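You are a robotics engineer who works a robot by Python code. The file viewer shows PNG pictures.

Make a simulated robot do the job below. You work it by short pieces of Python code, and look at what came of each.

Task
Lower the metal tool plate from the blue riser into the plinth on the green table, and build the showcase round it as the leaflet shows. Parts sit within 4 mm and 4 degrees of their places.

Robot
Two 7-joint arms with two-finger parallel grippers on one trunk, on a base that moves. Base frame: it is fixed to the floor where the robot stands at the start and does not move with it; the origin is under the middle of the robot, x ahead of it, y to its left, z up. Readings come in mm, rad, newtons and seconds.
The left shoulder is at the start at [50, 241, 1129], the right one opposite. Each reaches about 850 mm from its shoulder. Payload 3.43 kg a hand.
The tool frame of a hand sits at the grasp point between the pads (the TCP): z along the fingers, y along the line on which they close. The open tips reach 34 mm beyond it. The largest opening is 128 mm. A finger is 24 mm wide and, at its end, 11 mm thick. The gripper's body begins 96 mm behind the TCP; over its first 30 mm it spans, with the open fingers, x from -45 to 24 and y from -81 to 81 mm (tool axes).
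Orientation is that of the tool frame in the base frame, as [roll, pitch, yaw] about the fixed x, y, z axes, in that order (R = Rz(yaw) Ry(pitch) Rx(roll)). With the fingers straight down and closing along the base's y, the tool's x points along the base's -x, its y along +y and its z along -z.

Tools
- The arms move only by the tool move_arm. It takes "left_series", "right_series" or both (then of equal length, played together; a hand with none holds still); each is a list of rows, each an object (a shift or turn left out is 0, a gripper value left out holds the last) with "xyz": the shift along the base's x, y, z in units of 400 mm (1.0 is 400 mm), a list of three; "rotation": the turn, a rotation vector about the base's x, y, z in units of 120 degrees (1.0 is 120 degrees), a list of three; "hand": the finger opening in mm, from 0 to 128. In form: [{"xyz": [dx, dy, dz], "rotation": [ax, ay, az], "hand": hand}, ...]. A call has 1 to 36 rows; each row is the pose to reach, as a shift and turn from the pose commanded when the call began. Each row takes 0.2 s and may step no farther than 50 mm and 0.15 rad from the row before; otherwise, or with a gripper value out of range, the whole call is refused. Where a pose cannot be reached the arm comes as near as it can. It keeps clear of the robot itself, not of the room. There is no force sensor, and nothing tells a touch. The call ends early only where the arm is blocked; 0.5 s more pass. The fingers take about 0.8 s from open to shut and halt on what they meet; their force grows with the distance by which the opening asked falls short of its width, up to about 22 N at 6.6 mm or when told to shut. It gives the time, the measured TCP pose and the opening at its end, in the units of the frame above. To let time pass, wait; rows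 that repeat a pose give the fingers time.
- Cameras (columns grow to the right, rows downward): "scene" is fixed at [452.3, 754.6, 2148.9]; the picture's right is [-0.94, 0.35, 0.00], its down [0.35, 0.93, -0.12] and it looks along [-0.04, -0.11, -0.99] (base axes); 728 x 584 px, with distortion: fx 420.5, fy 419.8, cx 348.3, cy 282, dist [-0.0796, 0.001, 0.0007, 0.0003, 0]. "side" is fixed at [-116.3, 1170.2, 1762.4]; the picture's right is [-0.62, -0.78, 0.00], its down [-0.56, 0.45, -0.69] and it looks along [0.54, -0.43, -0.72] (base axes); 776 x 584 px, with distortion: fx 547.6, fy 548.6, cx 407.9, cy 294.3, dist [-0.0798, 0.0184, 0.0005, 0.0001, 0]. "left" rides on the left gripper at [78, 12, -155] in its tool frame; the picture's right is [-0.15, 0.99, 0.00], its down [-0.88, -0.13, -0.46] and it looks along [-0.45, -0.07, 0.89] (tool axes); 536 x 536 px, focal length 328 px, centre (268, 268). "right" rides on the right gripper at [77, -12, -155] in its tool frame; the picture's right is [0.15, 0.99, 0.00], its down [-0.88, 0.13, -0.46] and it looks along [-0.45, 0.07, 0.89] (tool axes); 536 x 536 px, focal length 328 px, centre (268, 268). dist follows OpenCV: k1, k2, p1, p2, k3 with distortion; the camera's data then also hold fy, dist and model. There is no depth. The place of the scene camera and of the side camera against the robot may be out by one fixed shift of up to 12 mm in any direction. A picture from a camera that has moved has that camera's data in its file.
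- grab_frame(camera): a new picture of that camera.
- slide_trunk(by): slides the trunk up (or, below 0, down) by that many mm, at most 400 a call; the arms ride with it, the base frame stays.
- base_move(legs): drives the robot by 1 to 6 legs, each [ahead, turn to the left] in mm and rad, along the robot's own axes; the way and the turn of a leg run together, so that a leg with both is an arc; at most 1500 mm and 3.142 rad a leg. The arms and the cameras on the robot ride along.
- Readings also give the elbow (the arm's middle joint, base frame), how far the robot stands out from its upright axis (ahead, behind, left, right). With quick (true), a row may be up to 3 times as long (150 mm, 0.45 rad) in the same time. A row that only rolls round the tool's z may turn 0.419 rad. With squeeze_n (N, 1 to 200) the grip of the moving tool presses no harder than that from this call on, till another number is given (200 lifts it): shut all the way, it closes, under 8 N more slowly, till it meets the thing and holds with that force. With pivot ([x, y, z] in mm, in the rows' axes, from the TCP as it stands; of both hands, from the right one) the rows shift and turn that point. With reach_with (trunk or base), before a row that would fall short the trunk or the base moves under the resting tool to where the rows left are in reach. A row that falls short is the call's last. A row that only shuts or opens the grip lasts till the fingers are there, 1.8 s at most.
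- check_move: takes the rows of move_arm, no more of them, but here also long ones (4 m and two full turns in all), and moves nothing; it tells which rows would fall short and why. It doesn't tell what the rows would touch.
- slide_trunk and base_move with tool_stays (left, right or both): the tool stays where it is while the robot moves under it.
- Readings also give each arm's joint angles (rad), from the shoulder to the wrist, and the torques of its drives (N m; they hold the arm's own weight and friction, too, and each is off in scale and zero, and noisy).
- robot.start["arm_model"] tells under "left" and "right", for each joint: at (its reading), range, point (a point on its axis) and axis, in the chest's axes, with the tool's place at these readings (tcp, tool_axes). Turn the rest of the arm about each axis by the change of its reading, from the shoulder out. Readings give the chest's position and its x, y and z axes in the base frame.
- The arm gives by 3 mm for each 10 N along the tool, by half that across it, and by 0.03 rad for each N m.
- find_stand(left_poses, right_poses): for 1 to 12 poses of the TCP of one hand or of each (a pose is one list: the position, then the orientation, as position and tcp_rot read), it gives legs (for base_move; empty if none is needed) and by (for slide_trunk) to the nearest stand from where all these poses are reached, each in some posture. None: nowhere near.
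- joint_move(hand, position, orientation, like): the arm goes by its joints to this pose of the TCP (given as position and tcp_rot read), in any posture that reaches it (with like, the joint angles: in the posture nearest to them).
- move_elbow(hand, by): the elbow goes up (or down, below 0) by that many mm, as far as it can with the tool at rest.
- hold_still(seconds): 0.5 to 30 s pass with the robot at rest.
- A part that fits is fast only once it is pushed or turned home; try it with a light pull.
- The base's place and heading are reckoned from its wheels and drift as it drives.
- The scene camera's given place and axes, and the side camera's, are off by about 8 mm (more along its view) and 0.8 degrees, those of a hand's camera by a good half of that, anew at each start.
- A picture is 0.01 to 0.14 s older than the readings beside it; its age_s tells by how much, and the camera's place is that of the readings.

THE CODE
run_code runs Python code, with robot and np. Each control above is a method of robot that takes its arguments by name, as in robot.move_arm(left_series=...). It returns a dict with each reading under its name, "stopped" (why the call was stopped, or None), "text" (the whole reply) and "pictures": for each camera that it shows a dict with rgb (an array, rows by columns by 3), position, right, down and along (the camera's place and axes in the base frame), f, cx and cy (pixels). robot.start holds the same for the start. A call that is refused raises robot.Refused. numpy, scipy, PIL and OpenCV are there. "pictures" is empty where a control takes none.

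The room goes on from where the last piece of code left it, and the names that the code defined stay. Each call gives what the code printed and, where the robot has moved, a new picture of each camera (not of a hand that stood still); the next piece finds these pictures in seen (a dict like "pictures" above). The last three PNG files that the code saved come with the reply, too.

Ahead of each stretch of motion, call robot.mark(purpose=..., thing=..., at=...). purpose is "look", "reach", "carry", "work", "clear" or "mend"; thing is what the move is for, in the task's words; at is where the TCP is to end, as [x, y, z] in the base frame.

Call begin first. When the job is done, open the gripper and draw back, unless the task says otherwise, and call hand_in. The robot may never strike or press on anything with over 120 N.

Request:
begin()

```text
The code runs in /workdir/runs/start0.
clock: 0.0
left_position: [302.1, 413.3, 1169.1]
left_tcp_rot: [3.141, 0.002, -3.139]
left_gripper_width: 128.2
left_joint angles: [0.232, 2.18, 0.237, 1.796, 2.292, -1.85, 0.335]
left_joint torques: [3.96, 8.74, 4.47, -3.65, -0.07, 0.0, -0.1]
left_elbow: [26.6, 493.0, 1310.0]
right_position: [303.5, 3.1, 1163.9]
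right_tcp_rot: [3.141, 0.001, -3.14]
right_gripper_width: 128.2
right_joint angles: [2.03, 0.148, -1.154, 1.642, -1.038, 1.972, -1.438]
right_joint torques: [10.73, 2.52, 6.72, -2.92, 0.06, -0.07, 0.05]
right_elbow: [324.1, -267.1, 1275.4]
trunk travel left (down, up): [-300.0, 101.0]
robot x, y, heading: [-0.1, 0.2, 0.002]
stands out: [387.0, 280.0, 564.0, 329.0]
chest position: [-0.7, 0.2, 1128.7]
chest axes: [[1.0, 0.0, 0.0], [0.0, 1.0, 0.0], [0.0, 0.0, 1.0]]
at 0 s; pictures: scene, right, left, side
```

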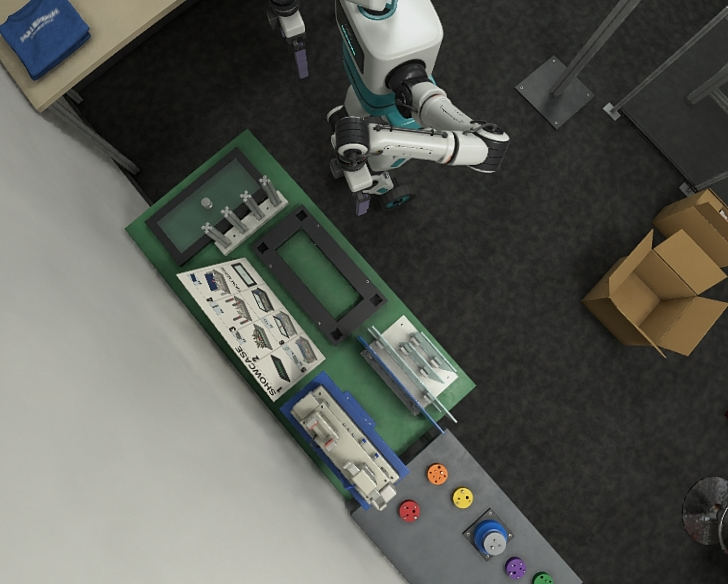

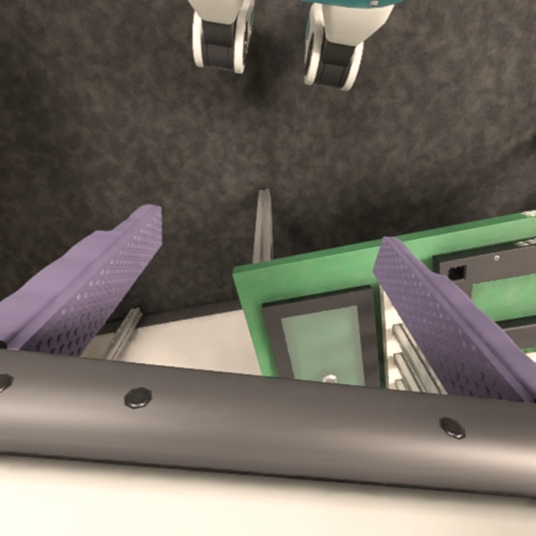

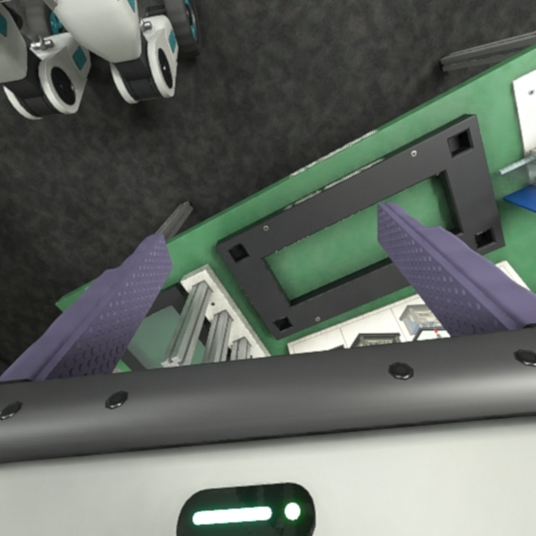

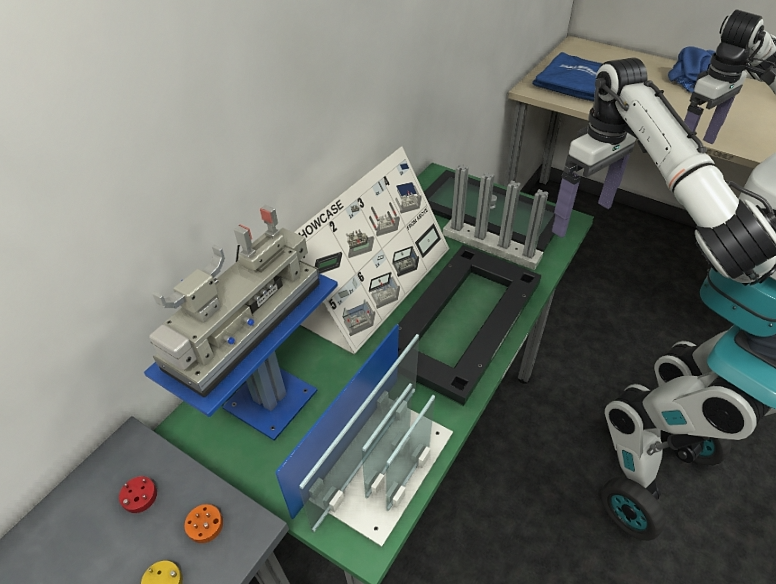

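```python
import numpy as np, cv2, json
from PIL import Image
S=robot.start
print(S.keys())
for k,v in S['pictures'].items():
    print(k,{a:(b if a!='rgb' else b.shape) for a,b in v.items()})
print(S['arm_model'])
print(S['text'])
def crop(pic,box,s,name):
    im=Image.fromarray(pic['rgb'] if isinstance(pic,dict) else pic).crop(box)
    im=im.resize((int(im.width*s),int(im.height*s)),Image.BICUBIC); im.save(name)
P0=S['pictures']
crop(P0['side'],(280,130,470,370),5,'a.png')
crop(P0['scene'],(160,240,340,420),6,'b.png')
crop(P0['side'],(130,190,360,450),4,'c.png')
```

```text
dict_keys(['stopped', 'text', 'clock', 'left_position', 'left_tcp_rot', 'left_gripper_width', 'left_joint angles', 'left_joint torques', 'left_elbow', 'right_position', 'right_tcp_rot', 'right_gripper_width', 'right_joint angles', 'right_joint torques', 'right_elbow', 'trunk travel left (down, up)', 'robot x, y, heading', 'stands out', 'chest position', 'chest axes', 'pictures', 'arm_model'])
scene {'position': array([ 452.3,  754.6, 2148.9]), 'right': array([-0.935 ,  0.3548,  0.    ]), 'down': array([ 0.3521,  0.928 , -0.1217]), 'along': array([-0.0432, -0.1138, -0.9926]), 'f': 420.5, 'cx': 348.3, 'cy': 282.0, 'fy': 419.8, 'dist': array([-0.0796,  0.001 ,  0.0007,  0.0003,  0.    ]), 'model': 'radial', 'age_s': 0.106, 'rgb': (584, 728, 3)}
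right {'position': array([ 226.5,   -7.8, 1319.5]), 'right': array([-1.447e-01,  9.895e-01, -7.000e-04]), 'down': array([0.881 , 0.1292, 0.4553]), 'along': array([ 0.4506,  0.0653, -0.8904]), 'f': 327.6, 'cx': 268.0, 'cy': 268.0, 'age_s': 0.051, 'rgb': (536, 536, 3)}
left {'position': array([ 223.4,  425. , 1325.6]), 'right': array([ 1.441e-01,  9.896e-01, -5.000e-04]), 'down': array([ 0.8808, -0.128 ,  0.456 ]), 'along': array([ 0.4511, -0.0661, -0.89  ]), 'f': 327.6, 'cx': 268.0, 'cy': 268.0, 'age_s': 0.03, 'rgb': (536, 536, 3)}
side {'position': array([-116.3, 1170.2, 1762.4]), 'right': array([-0.6242, -0.7813,  0.    ]), 'down': array([-0.5636,  0.4503, -0.6925]), 'along': array([ 0.541 , -0.4322, -0.7214]), 'f': 547.6, 'cx': 407.9, 'cy': 294.3, 'fy': 548.6, 'dist': array([-0.0798,  0.0184,  0.0005,  0.0001,  0.    ]), 'model': 'radial', 'age_s': 0.07, 'rgb': (584, 776, 3)}
{'left': {'at': [0.23265, 2.17939, 0.23771, 1.79647, 2.29197, -1.85005, 0.3358], 'range': [[-1.15192, 2.96706], [-0.40143, 2.56563], [-2.56563, 2.56563], [0.03491, 2.51327], [-2.86234, 2.86234], [-2.00713, 2.00713], [-3.00197, 3.00197]], 'point': [[50.0, 176.7, 0.0], [50.0, 241.1, 0.0], [37.7, 317.5, 51.7], [27.2, 492.8, 180.7], [115.8, 478.0, 220.0], [301.0, 413.8, 276.5], [301.1, 413.7, 221.5]], 'axis': [[0.0, -1.0, 0.0], [0.9731, 0.0, 0.2305], [0.1318, -0.8205, -0.5563], [0.4129, 0.5556, -0.7217], [-0.9078, 0.3148, -0.2771], [-0.3276, -0.9448, 0.0001], [-0.0013, 0.0005, 1.0]], 'slides': [False, False, False, False, False, False, False], 'tcp': [301.3, 413.6, 40.5], 'tool_axes': [[-1.0, -0.0019, -0.0013], [-0.0019, 1.0, -0.0005], [0.0013, -0.0005, -1.0]]}, 'right': {'at': [2.02982, 0.14818, -1.15384, 1.64183, -1.03812, 1.97187, -1.43815], 'range': [[-1.15192, 2.96706], [-0.40143, 2.56563], [-2.56563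, 2.56563], [0.03491, 2.51327], [-2.86234, 2.86234], [-2.00713, 2.00713], [-3.00197, 3.00197]], 'point': [[50.0, -176.8, 0.0], [50.0, -241.2, 0.0], [132.5, -254.9, 40.8], [323.7, -268.8, 144.3], [329.7, -182.9, 191.2], [304.9, 3.3, 270.9], [304.9, 3.3, 215.9]], 'axis': [[0.0, -1.0, 0.0], [0.4431, 0.0, -0.8965], [0.8867, -0.1476, 0.4382], [-0.4587, -0.4006, 0.7932], [-0.1212, 0.9125, 0.3907], [-0.9913, -0.1319, 0.0003], [-0.0004, 0.0003, -1.0]], 'slides': [False, False, False, False, False, False, False], 'tcp': [304.8, 3.3, 34.9], 'tool_axes': [[-1.0, 0.0004, 0.0004], [0.0004, 1.0, 0.0003], [-0.0004, 0.0003, -1.0]]}}
clock: 0.0
left_position: [302.1, 413.3, 1169.1]
left_tcp_rot: [3.141, 0.002, -3.139]
left_gripper_width: 128.2
left_joint angles: [0.232, 2.18, 0.237, 1.796, 2.292, -1.85, 0.335]
left_joint torques: [3.96, 8.74, 4.47, -3.65, -0.07, 0.0, -0.1]
left_elbow: [26.6, 493.0, 1310.0]
right_position: [303.5, 3.1, 1163.9]
right_tcp_rot: [3.141, 0.001, -3.14]
right_gripper_width: 128.2
right_joint angles: [2.03, 0.148, -1.154, 1.642, -1.038, 1.972, -1.438]
right_joint torques: [10.73, 2.52, 6.72, -2.92, 0.06, -0.07, 0.05]
right_elbow: [324.1, -267.1, 1275.4]
trunk travel left (down, up): [-300.0, 101.0]
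robot x, y, heading: [-0.1, 0.2, 0.002]
stands out: [387.0, 280.0, 564.0, 329.0]
chest position: [-0.7, 0.2, 1128.7]
chest axes: [[1.0, 0.0, 0.0], [0.0, 1.0, 0.0], [0.0, 0.0, 1.0]]
at 0 s; pictures: a.png, b.png, c.png
```

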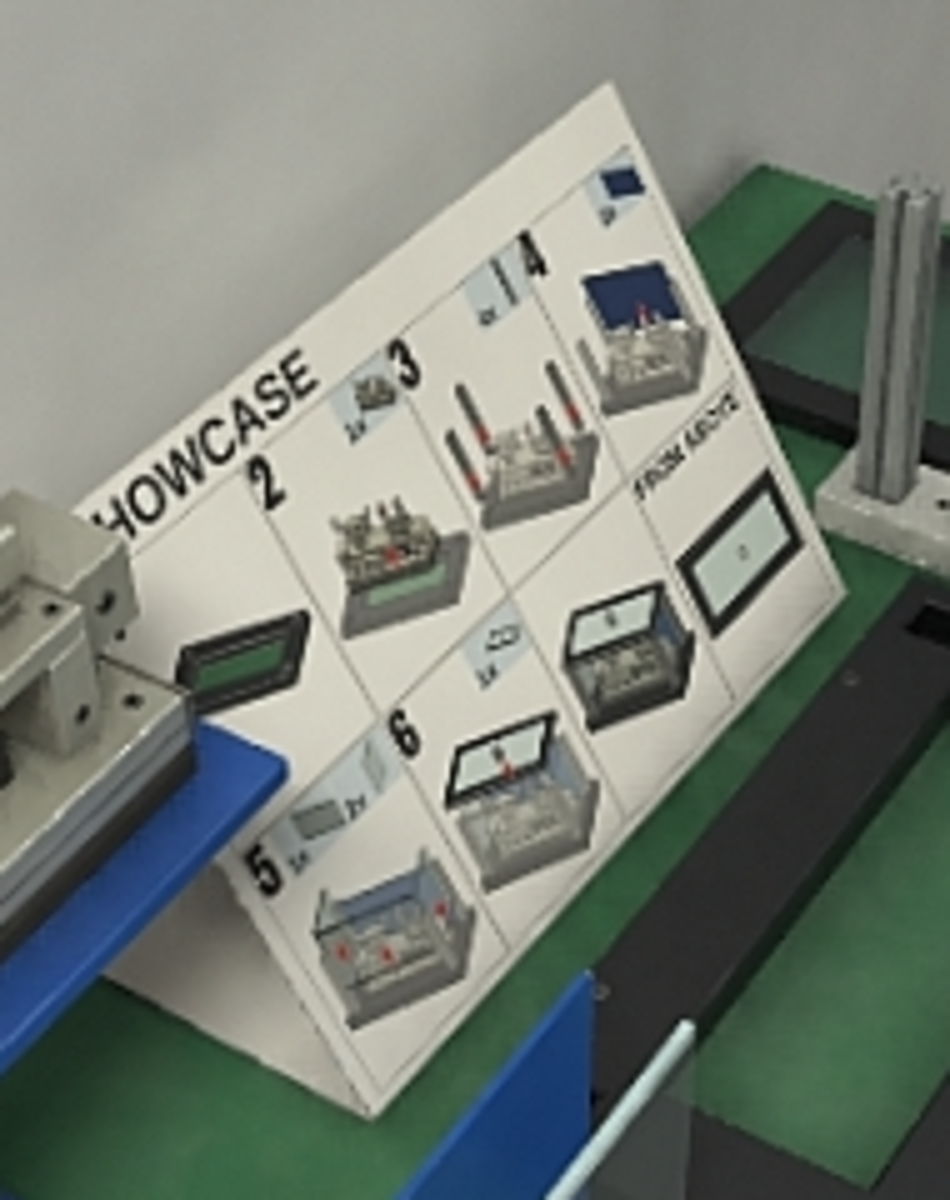

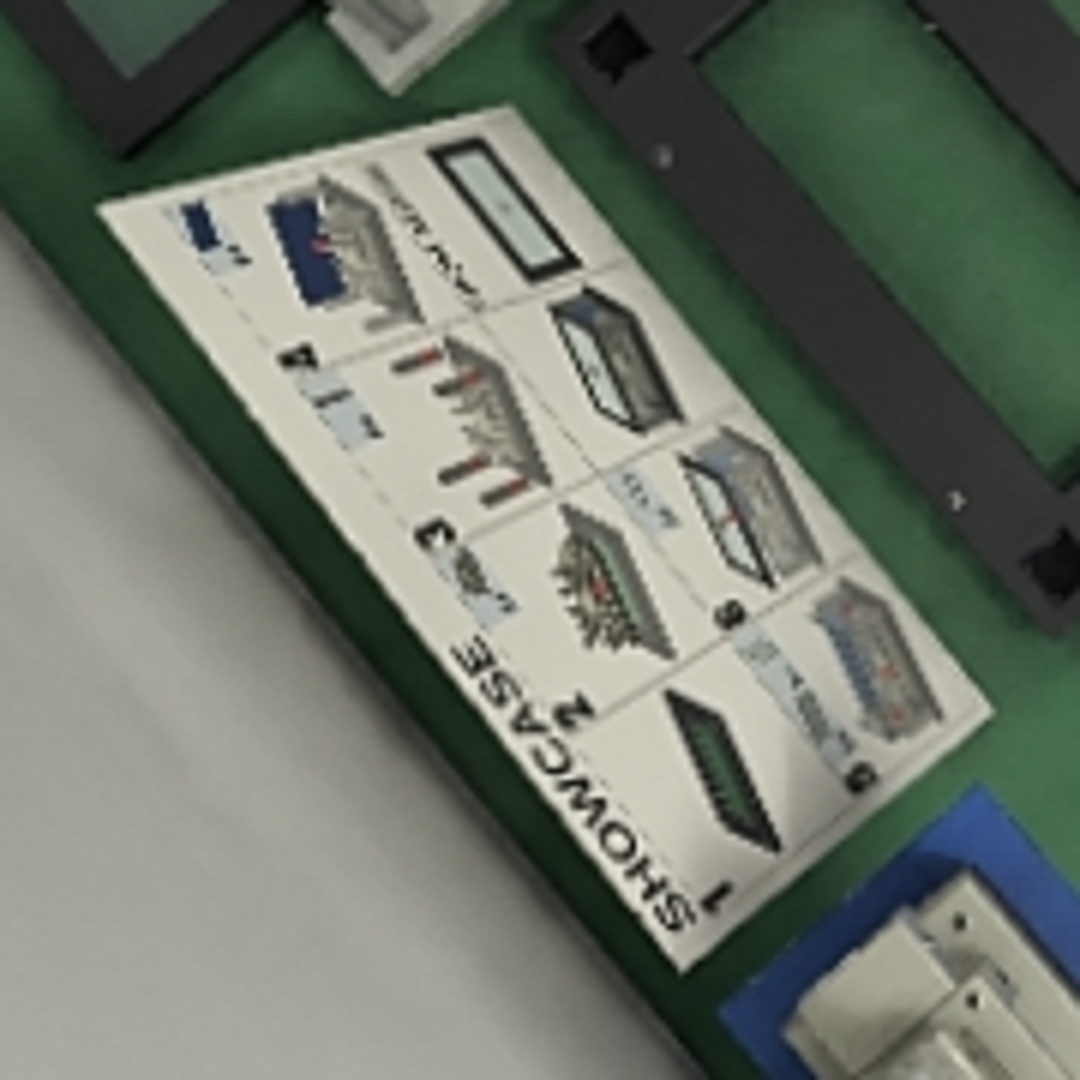

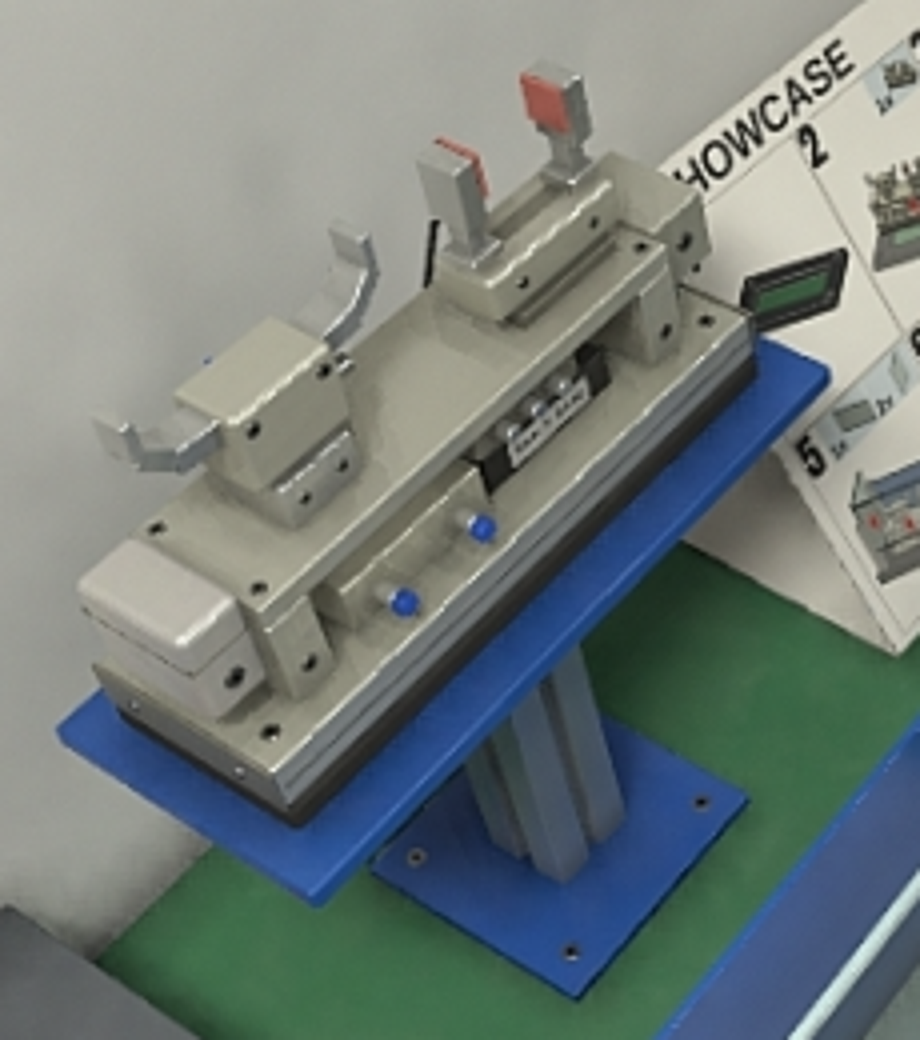

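```python
from scipy.spatial.transform import Rotation as Rot
from scipy.optimize import least_squares
np.set_printoptions(precision=1,suppress=True,linewidth=160)
def Kd(p):
    K=np.array([[p['f'],0,p['cx']],[0,p.get('fy',p['f']),p['cy']],[0,0,1.]])
    d=np.array(p.get('dist',np.zeros(5)),float)
    return K,d
def Rc(p):
    M=np.array([p['right'],p['down'],p['along']],float)
    u,s,vt=np.linalg.svd(M); return u@vt
def ray(p,uv):
    K,d=Kd(p)
    x=cv2.undistortPointsIter(np.array(uv,float).reshape(-1,1,2),K,d,None,None,(3,50,1e-9)).reshape(-1,2)
    r=np.c_[x,np.ones(len(x))]@Rc(p)
    r/=np.linalg.norm(r,axis=1)[:,None]
    return r if np.ndim(uv)>1 else r[0]
def proj(p,X):
    K,d=Kd(p)
    Xc=(np.array(X,float).reshape(-1,3)-p['position'])@Rc(p).T
    uv=cv2.projectPoints(Xc,np.zeros(3),np.zeros(3),K,d)[0].reshape(-1,2)
    return uv if np.ndim(X)>1 else uv[0]
def onz(p,uv,z):
    r=ray(p,uv); o=np.array(p['position'])
    t=(z-o[2])/r[...,2]
    return o+r*np.asarray(t)[...,None]
def tri(*obs):
    A=np.zeros((3,3));b=np.zeros(3)
    for p,uv in obs:
        r=ray(p,uv);M=np.eye(3)-np.outer(r,r);A+=M;b+=M@p['position']
    X=np.linalg.solve(A,b)
    e=[np.linalg.norm(np.cross(X-p['position'],ray(p,uv))) for p,uv in obs]
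    return X,np.array(e)
from PIL import ImageDraw
def zoom(pic,box,s,name,pts=None,lines=None,gamma=1.0,step=None):
    rgb=pic['rgb'] if isinstance(pic,dict) else pic
    if gamma!=1: rgb=(255*(rgb/255.)**gamma).astype(np.uint8)
    im=Image.fromarray(rgb).crop(box)
    im=im.resize((int(im.width*s),int(im.height*s)),Image.BICUBIC)
    d=ImageDraw.Draw(im)
    f=lambda u,v:((u+.5-box[0])*s,(v+.5-box[1])*s)
    step=step or (10 if s>=5 else 20 if s>=2.5 else 50)
    for u in range((box[0]//step+1)*step,box[2],step):
        x,_=f(u,0); d.line([(x,0),(x,8)],fill=(255,255,0)); d.text((x-8,9),str(u),fill=(255,255,0))
    for v in range((box[1]//step+1)*step,box[3],step):
        _,y=f(0,v); d.line([(0,y),(8,y)],fill=(255,255,0)); d.text((10,y-5),str(v),fill=(255,255,0))
    if pts is not None:
        for u,v in pts:
            x,y=f(u,v); d.line([(x-5,y),(x+5,y)],fill=(255,0,0)); d.line([(x,y-5),(x,y+5)],fill=(255,0,0))
    if lines is not None:
        for L in lines:
            d.line([f(*q) for q in L],fill=(255,0,255))
    im.save(name)
zoom(P0['scene'],(115,115,400,355),4,'a.png',gamma=.7)
zoom(P0['scene'],(265,300,490,520),5,'b.png',gamma=.8)
zoom(P0['side'],(260,310,480,560),4.5,'c.png',gamma=.8)
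```

```text
at 0 s; pictures: a.png, b.png, c.png
```

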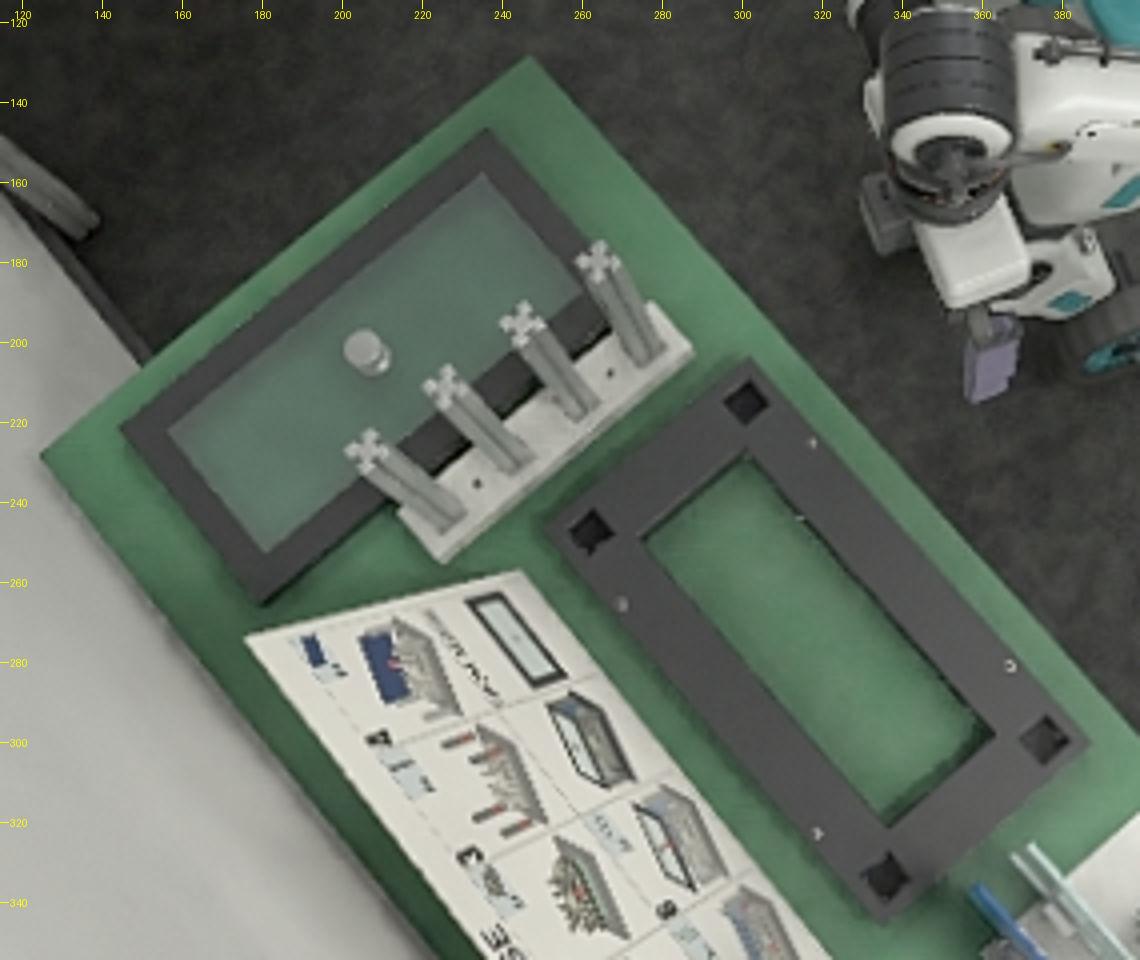

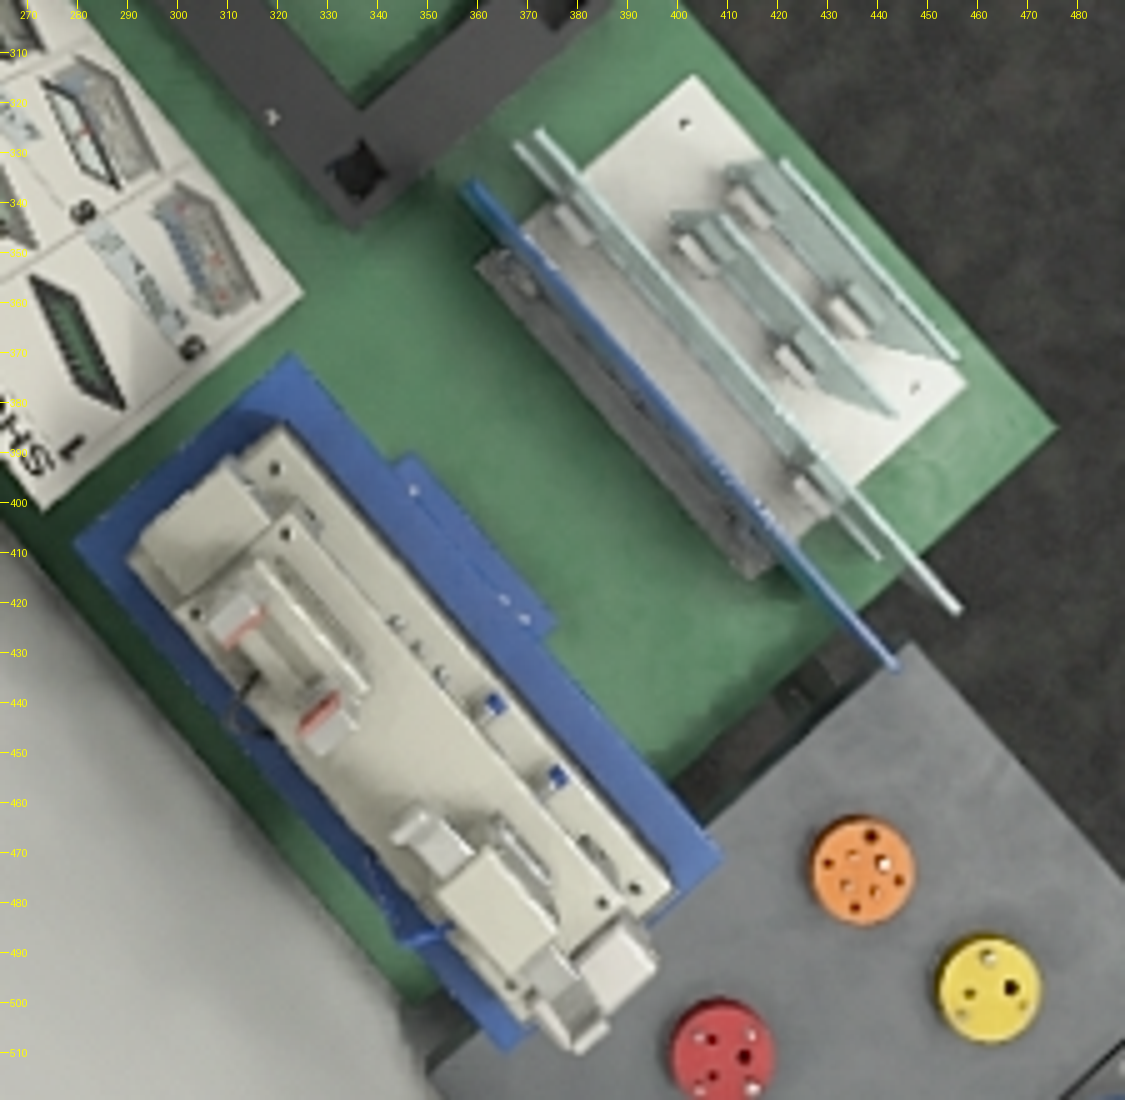

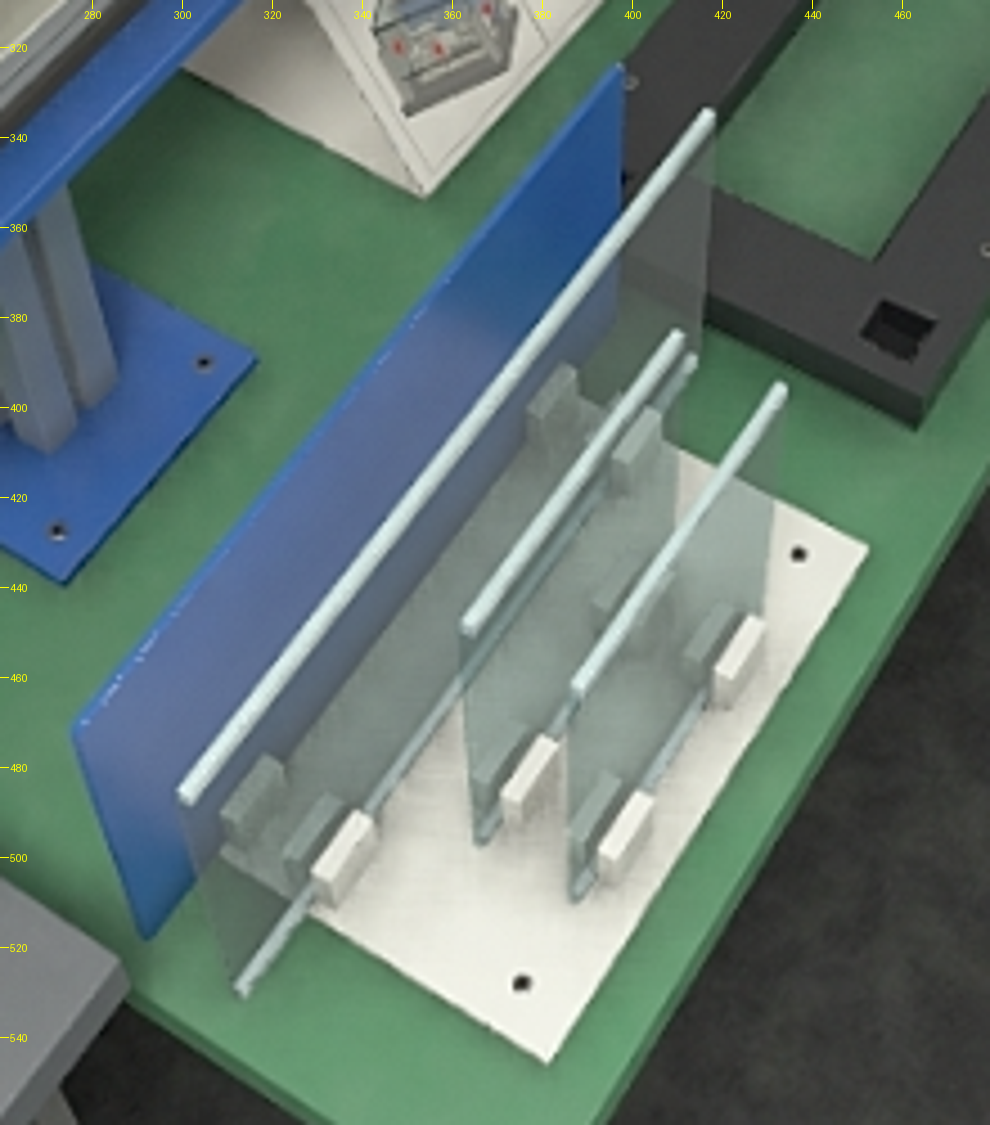

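```python
zoom(P0['side'],(390,150,600,410),4.5,'a.png',gamma=.7)
zoom(P0['left'],(130,90,536,380),3,'b.png',gamma=.7)
zoom(P0['right'],(220,200,536,410),3.5,'c.png',gamma=.7)
```

```text
at 0 s; pictures: a.png, b.png, c.png
```

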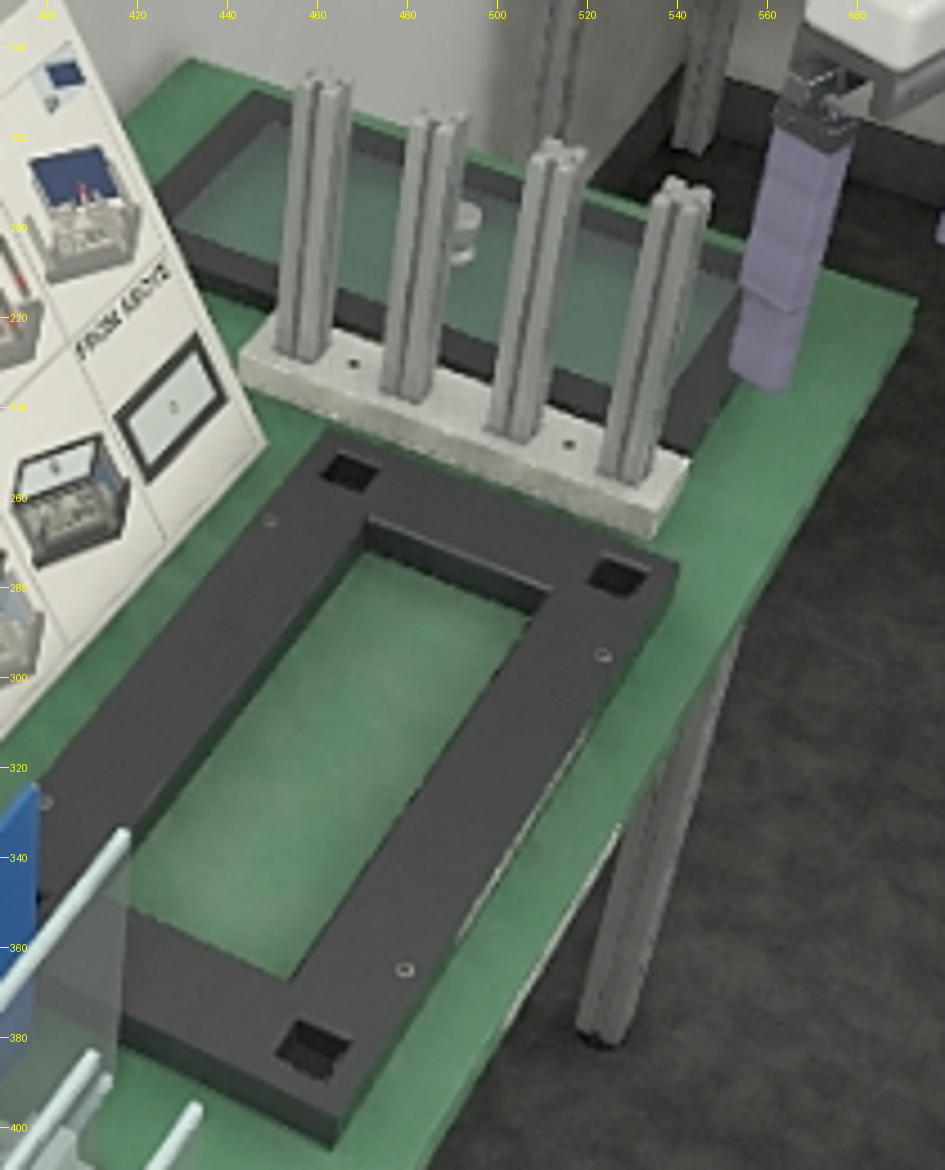

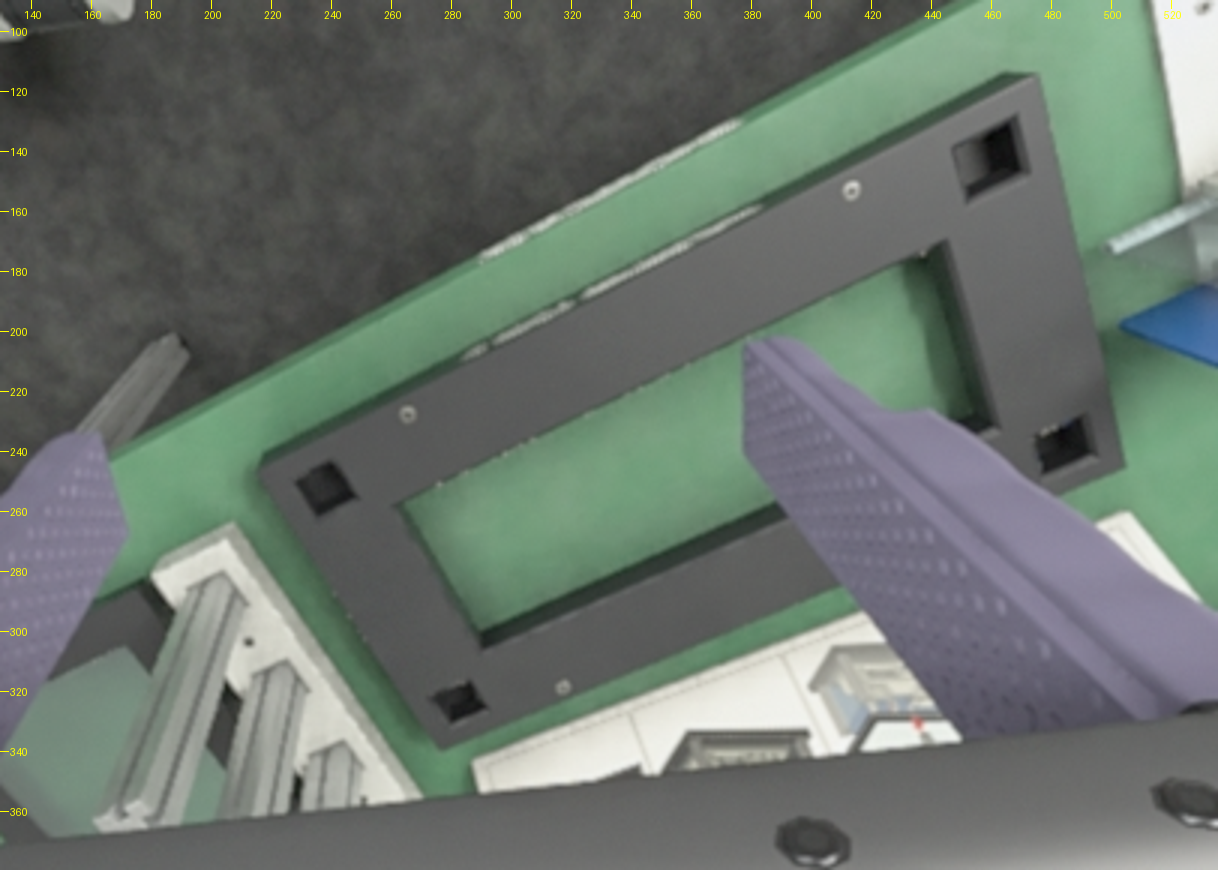

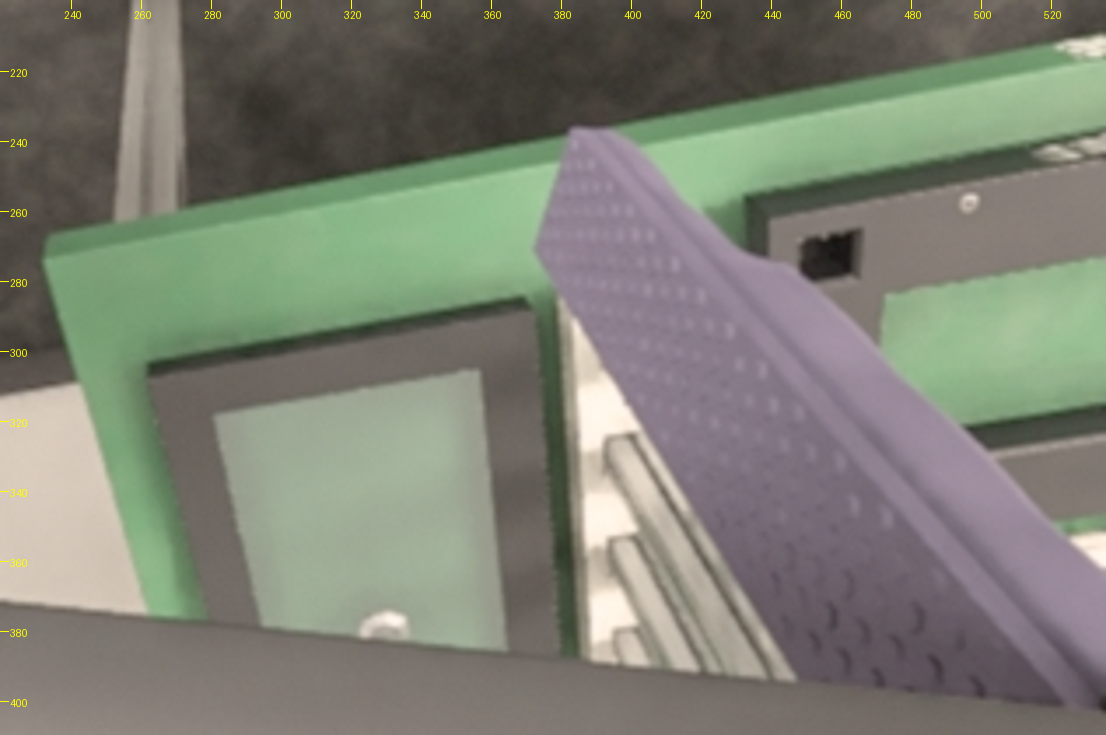

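```python
sc,sd,l0,r0=P0['scene'],P0['side'],P0['left'],P0['right']
F={
'scrA':dict(scene=(317.6,225.1),side=(523.5,295.2),left=(265.2,227.5),right=(496.2,257.4)),
'scrB':dict(scene=(367,280.8),side=(479.4,365),left=(413.3,152.8)),
'scrC':dict(scene=(270,265.5),side=(449.5,265.3),left=(317,318.5)),
'scrD':dict(scene=(318.8,322.8),side=(399.7,327.8)),
'holeFR':dict(scene=(300.8,215),side=(526.7,277.5),left=(238,252),right=(456.5,272.3)),
'holeFL':dict(scene=(375.8,299.5),side=(459.2,382.7),left=(459.3,141.8)),
'holeBR':dict(scene=(262,247),side=(467.2,254.2),left=(282,323.3)),
'holeBL':dict(scene=(335.8,333.8),left=(484.5,237.7)),
'rackS1':dict(scene=(267,207.7),side=(516,248.2),left=(212.3,303.5)),
'rackS2':dict(scene=(233.6,235.3),side=(468,230.2)),
'pr1':dict(scene=(401.2,324.2),side=(437,432.5),left=(530.7,92)),
'pr2':dict(scene=(447.3,376.8),side=(375.5,528)),
'tabFR':dict(scene=(247,128.5),side=(593.3,216.7),right=(232.5,274)),
'tabBR':dict(scene=(124.5,228.3),side=(432,162.5)),
'riserS1':dict(scene=(347,397.5),side=(304.8,389.8)),
'riserS2':dict(scene=(369.3,423.2),side=(272.3,427.2)),
'plS1':dict(scene=(319.4,393.2),side=(306.2,269.7)),
'plS2':dict(scene=(391.3,477.1),side=(197,372.5)),
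'plS3':dict(scene=(321.6,406.3),side=(289.7,251.2)),
'plS4':dict(scene=(384.8,480),side=(194.3,336.5)),
'plS5':dict(scene=(366.6,496.5),side=(168.5,321.5)),
'blueR':dict(scene=(358,336),side=(397.5,324),left=(503,198.5)),
'blueL':dict(scene=(443.3,433),side=(276.5,472)),
'longR':dict(scene=(372.3,326),side=(417,334.5)),
'longL':dict(scene=(456,421.5),side=(300.8,486.8)),
'sh1R':dict(scene=(408.5,342.5),side=(410,384)),
'sh1L':dict(scene=(443,382),side=(363.5,449.3)),
'sh2R':dict(scene=(421.3,331.8),side=(433,395.5)),
'sh2L':dict(scene=(456,370.8),side=(388,463.5)),
'post1':dict(scene=(264,179.7),side=(542,193.5)),
'post2':dict(scene=(245,195.3),side=(513.5,184)),
'post3':dict(scene=(225.8,211),side=(487,176.2)),
'post4':dict(scene=(206,227.2),side=(461.5,167.7)),
'knob':dict(scene=(205,201.7),side=(492.5,197.5)),
'riserFR':dict(scene=(322.5,370),side=(337,282.5)),
'riserFL':dict(scene=(408.7,471),side=(208,412)),
'riserBL':dict(scene=(365.5,510),side=(144,372)),
'orange':dict(scene=(437,473.7),side=(204,521)),
}
for k,v in F.items():
    X,e=tri(*[(P0[c],uv) for c,uv in v.items()]); print(k,X,e)
```

```text
scrA [409.8 396.5 825.6] [12.   2.4  6.5  9.5]
scrB [329.8 621.5 824.8] [8.1 1.9 8.9]
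scrC [607.2 461.4 814.8] [3.9 3.7 4.5]
scrD [525.  687.  816.9] [4.2 4.2]
holeFR [448.1 344.4 822.5] [13.1  2.4  6.9 10.2]
holeFL [324.1 686.  824.8] [9.2 2.6 9. ]
holeBR [612.7 393.7 809.9] [3.1 3.4 4.7]
holeBL [482.9 746.5 818.5] [8.1 8.1]
rackS1 [555.  268.9 800.6] [3.6 4.1 4.7]
rackS2 [689.6 319.7 805.7] [2.8 2.8]
pr1 [274.6 787.6 804.4] [9.6 2.2 8.7]
pr2 [204.2 992.4 793.6] [4.2 4.2]
tabFR [527.7 -34.1 778.5] [4.1 2.2 5. ]
tabBR [1043.1  147.4  774.8] [3.3 3.3]
riserS1 [525.6 938.1 800.6] [3.3 3.3]
riserS2 [ 488.5 1036.5  802.7] [3.6 3.6]
plS1 [ 571.3  865.6 1070. ] [4.2 4.2]
plS2 [ 477.1 1121.5 1072.8] [4.4 4.4]
plS3 [ 570.7  890.  1129.6] [4. 4.]
plS4 [ 492.2 1101.8 1131.5] [4.6 4.6]
plS5 [ 545.6 1121.8 1132.1] [4.7 4.7]
blueR [424.7 746.4 905.3] [25.6 41.  47.2]
blueL [ 305.  1095.6  980.4] [4.2 4.2]
longR [380.8 756.2 981.4] [3.6 3.6]
longL [ 261.1 1079.1  981.9] [4.5 4.5]
sh1R [303.8 834.3 980.3] [3.4 3.4]
sh1L [254.4 968.3 979. ] [4. 4.]
sh2R [260.2 819.7 982.8] [3.3 3.3]
sh2L [210.  953.1 981.5] [3.6 3.6]
post1 [521.4 256.  994.4] [3.1 3.1]
post2 [588.4 282.2 996.2] [1.8 1.8]
post3 [655.7 305.  992.4] [1.6 1.6]
post4 [723.8 328.8 991.6] [2.2 2.2]
knob [738.4 182.1 824.5] [4.5 4.5]
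riserFR [ 548.   817.4 1024.9] [3.6 3.6]
riserFL [ 430.4 1136.6 1032.8] [4.9 4.9]
riserBL [ 569.9 1189.5 1031. ] [5. 5.]
orange [ 353.3 1223.7  887.8] [5.8 5.8]
at 0 s; pictures: none, as the robot has not moved
```

```python
F['blueR']=dict(scene=(358,336),side=(397.5,324))
def adj(p,d):
    q=dict(p); M=Rc(p)
    Rn=M@Rot.from_rotvec(d[3:]).as_matrix().T
    q['position']=np.array(p['position'])+d[:3]; q['right'],q['down'],q['along']=Rn
    return q
names=list(F); cams=['scene','side','left','right']
X0=np.array([tri(*[(P0[c],uv) for c,uv in F[k].items()])[0] for k in names])
groups=[['scrA','scrB','scrC','scrD','holeFR','holeFL','holeBR','holeBL'],['post1','post2','post3','post4'],['longR','longL','sh1R','sh1L','sh2R','sh2L','blueR','blueL'],['tabFR','tabBR'],['plS1','plS2'],['plS3','plS4','plS5'],['rackS1','rackS2'],['pr1','pr2'],['riserS1','riserS2']]
def res(x):
    D=x[:24].reshape(4,6); X=x[24:].reshape(-1,3); r=[]
    C={c:adj(P0[c],D[i]*[1,1,1,.001,.001,.001]) for i,c in enumerate(cams)}
    for i,k in enumerate(names):
        for c,uv in F[k].items(): r+=list((proj(C[c],X[i])-uv)/0.5)
    for i,c in enumerate(cams):
        s=(7,8) if i<2 else (2.7,4.7)
        r+=list(D[i,:3]/s[0])+list(D[i,3:]/s[1])
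    for g in groups:
        z=np.array([X[names.index(k),2] for k in g]); r+=list((z-z.mean())/0.7)
    return np.array(r)
o=least_squares(res,np.r_[np.zeros(24),X0.ravel()],loss='soft_l1')
D=o.x[:24].reshape(4,6);print(D,o.cost)
C0={c:adj(P0[c],D[i]*[1,1,1,.001,.001,.001]) for i,c in enumerate(cams)}
XX=dict(zip(names,o.x[24:].reshape(-1,3)))
v=XX['holeFL']-XX['holeFR']+XX['holeBL']-XX['holeBR']; th=np.arctan2(v[1],v[0])-np.pi/2; print(np.degrees(th))
RT=Rot.from_euler('z',th).as_matrix()
for k in names: print(k,XX[k],XX[k]@RT)
def T2(a,b): 
    X,e=tri((C0['scene'],a),(C0['side'],b)); return X,X@RT,e
print('wheel',T2((398,197),(630,508)))
print('tabFL',onz(C0['scene'],(476,385),XX['tabFR'][2])@RT)
print('greyFR',T2((446,428.5),(289,526)))
print('leg',onz(C0['side'],(523,380),0)@RT)
zoom(P0['side'],(560,150,776,560),2.8,'a.png',gamma=.7)
zoom(P0['scene'],(300,0,520,230),4.5,'b.png',gamma=.7)
```

```text
[[-12.1   0.2  -1.8  -5.    5.9  -2.8]
 [ -6.    1.5   8.9  -3.8   1.4  -4.6]
 [  0.4  -1.3   1.   -4.7  -1.9   2.6]
 [  1.3   1.   -1.8   1.9  -0.4  -6.5]] 18.359087988473807
19.966844751694985
scrA [401.5 391.7 836.7] [511.1 231.1 836.7]
scrB [319.8 616.2 836.4] [511.  469.9 836.4]
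scrC [588.7 459.8 836.3] [710.3 231.1 836.3]
scrD [506.3 684.1 836.3] [709.5 470.  836.3]
holeFR [437.8 340.5 836. ] [527.8 170.5 836. ]
holeFL [314.1 679.5 836.1] [527.2 531.4 836.1]
holeBR [591.5 395.1 836.1] [690.9 169.4 836.1]
holeBL [468.  736.5 836.3] [691.4 532.5 836.3]
rackS1 [534.4 275.1 829.7] [596.2  76.  829.7]
rackS2 [666.  323.  829.7] [736.2  76.2 829.7]
pr1 [265.8 781.  812. ] [516.5 643.3 812. ]
pr2 [190.7 987.  811.9] [516.3 862.6 811.9]
tabFR [509.7 -30.6 801.5] [ 468.6 -202.8  801.5]
tabBR [1010.8  154.1  801.5] [1002.6 -200.3  801.5]
riserS1 [507.3 932.7 821. ] [795.3 703.4 821. ]
riserS2 [ 471.7 1029.7  821.1] [794.9 806.7 821.1]
plS1 [ 553.   861.5 1086.7] [ 813.9  620.9 1086.7]
plS2 [ 461.7 1114.5 1086.9] [ 814.5  889.8 1086.9]
plS3 [ 552.7  885.9 1145.3] [ 822.   643.9 1145.3]
plS4 [ 476.5 1095.1 1145.4] [ 821.8  866.6 1145.4]
plS5 [ 529.3 1114.6 1145.5] [ 878.1  866.8 1145.5]
blueR [409.7 764.5 996.1] [646.2 578.7 996.1]
blueL [ 291.2 1089.3  996.2] [645.7 924.4 996.2]
longR [365.8 752.9 996.4] [600.9 582.7 996.4]
longL [ 248.2 1073.   996.3] [599.7 923.7 996.3]
sh1R [289.7 830.9 996.2] [556.  682.  996.2]
sh1L [240.6 963.8 996. ] [555.2 823.7 996. ]
sh2R [247.2 815.9 996.4] [510.9 682.5 996.4]
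sh2L [197.4 948.8 996.2] [509.6 824.3 996.2]
post1 [ 501.5  260.3 1014.8] [ 560.2   73.5 1014.8]
post2 [ 568.2  285.5 1014.9] [ 631.5   74.3 1014.9]
post3 [ 632.9  310.2 1014.7] [ 700.8   75.4 1014.7]
post4 [ 699.4  333.8 1014.6] [ 771.4   74.9 1014.6]
knob [713.2 187.4 849.1] [734.4 -67.4 849.1]
riserFR [ 530.   813.9 1041.8] [ 776.1  584.  1041.8]
riserFL [ 415.2 1129.2 1047.6] [ 775.9  919.6 1047.6]
riserBL [ 552.5 1180.7 1046.3] [ 922.5  921.1 1046.3]
orange [ 338.6 1214.6  904.3] [ 733.  1025.9  904.3]
wheel (array([-40. , 206.6, 128.7]), array([ 33. , 207.8, 128.7]), array([7.2, 7.2]))
tabFL [463.5 944.3 801.5]
greyFR (array([ 261.8, 1111.3,  876.3]), array([625.5, 955.1, 876.3]), array([3.5, 3.5]))
leg [ 534.5 -155.8    0. ]
at 0 s; pictures: a.png, b.png
```

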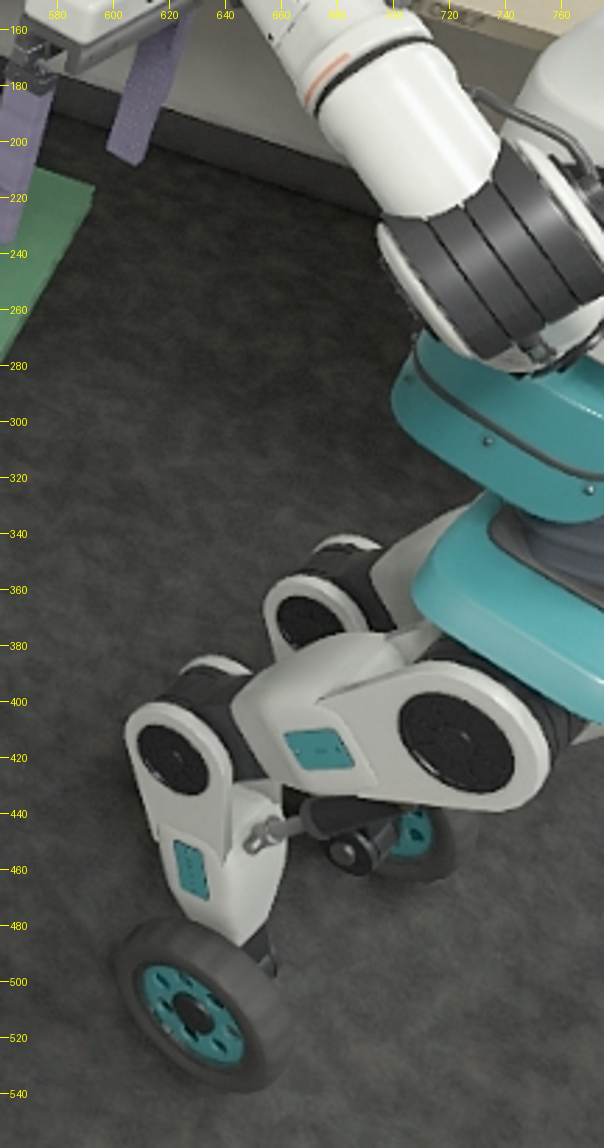

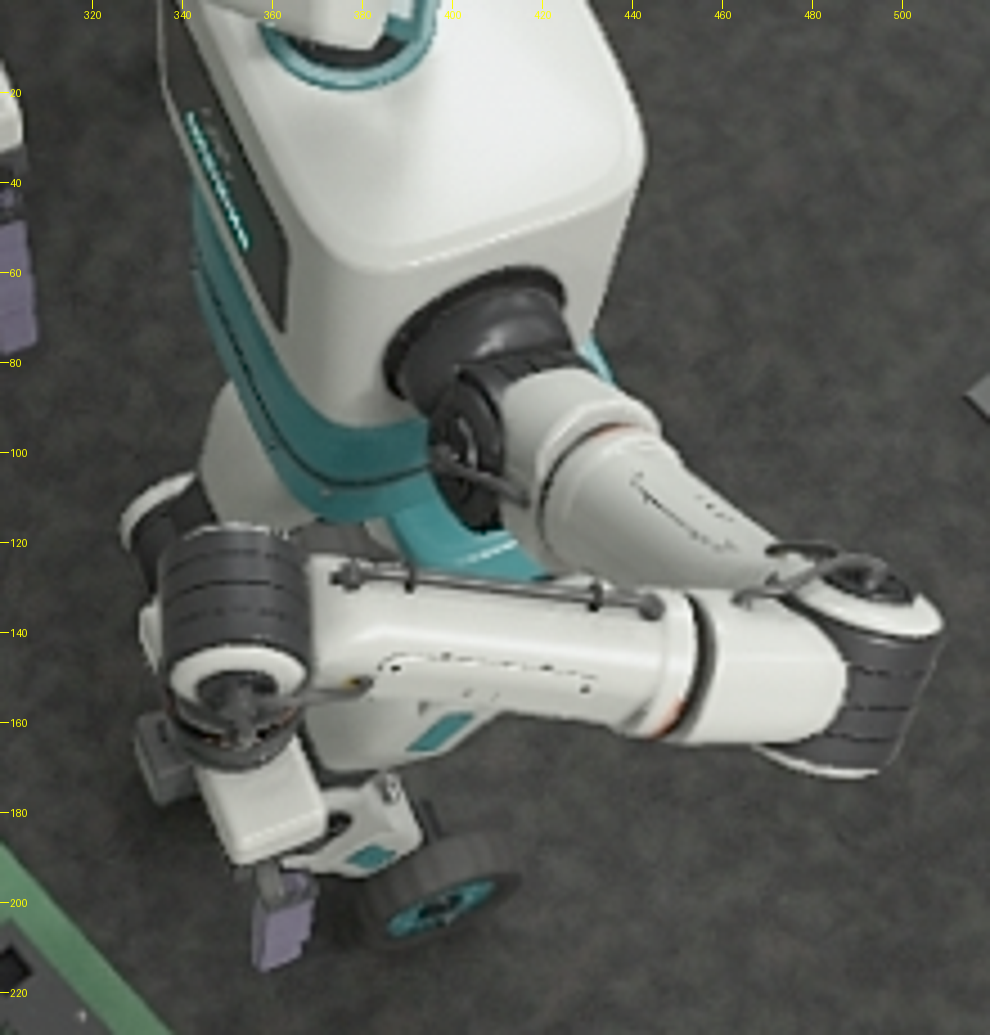

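```python
print('bolt',T2((371.7,108.6),(734,307)))
print('shin plate',T2((382,190),(628,460)))
print('thigh plate',T2((397.5,162),(674,417)))
for z in (800,900,1000): print(z,onz(C0['side'],(700,290),z),onz(C0['scene'],(345,70),z))
print('knee', tri((C0['side'],(622,420)),(C0['left'],(167,68))))
print('kneeR', tri((C0['side'],(656,370)),(C0['scene'],(327,116))))
zoom(P0['side'],(140,195,345,425),5,'a.png',gamma=.9)
zoom(P0['scene'],(275,370,415,515),8,'b.png',gamma=.9)
```

```text
bolt (array([ 71.1,  61.7, 847.4]), array([ 87.9,  33.7, 847.4]), array([25.2, 25.2]))
shin plate (array([ 49. , 186.9, 285.4]), array([109.9, 159. , 285.4]), array([0.2, 0.2]))
thigh plate (array([ 10.4, 190.1, 577.9]), array([ 74.7, 175.1, 577.9]), array([0.2, 0.2]))
800 [150.6  -7.9 800. ] [ 113.3 -118.6  800. ]
900 [122.5 113.5 900. ] [137.5 -53.8 900. ]
1000 [  94.4  235.  1000. ] [ 161.8   11.  1000. ]
knee (array([121.9, 190.4, 422.5]), array([3.2, 3.2]))
kneeR (array([ 175.9, -243.8,  239.1]), array([37.7, 37.7]))
at 0 s; pictures: a.png, b.png
```

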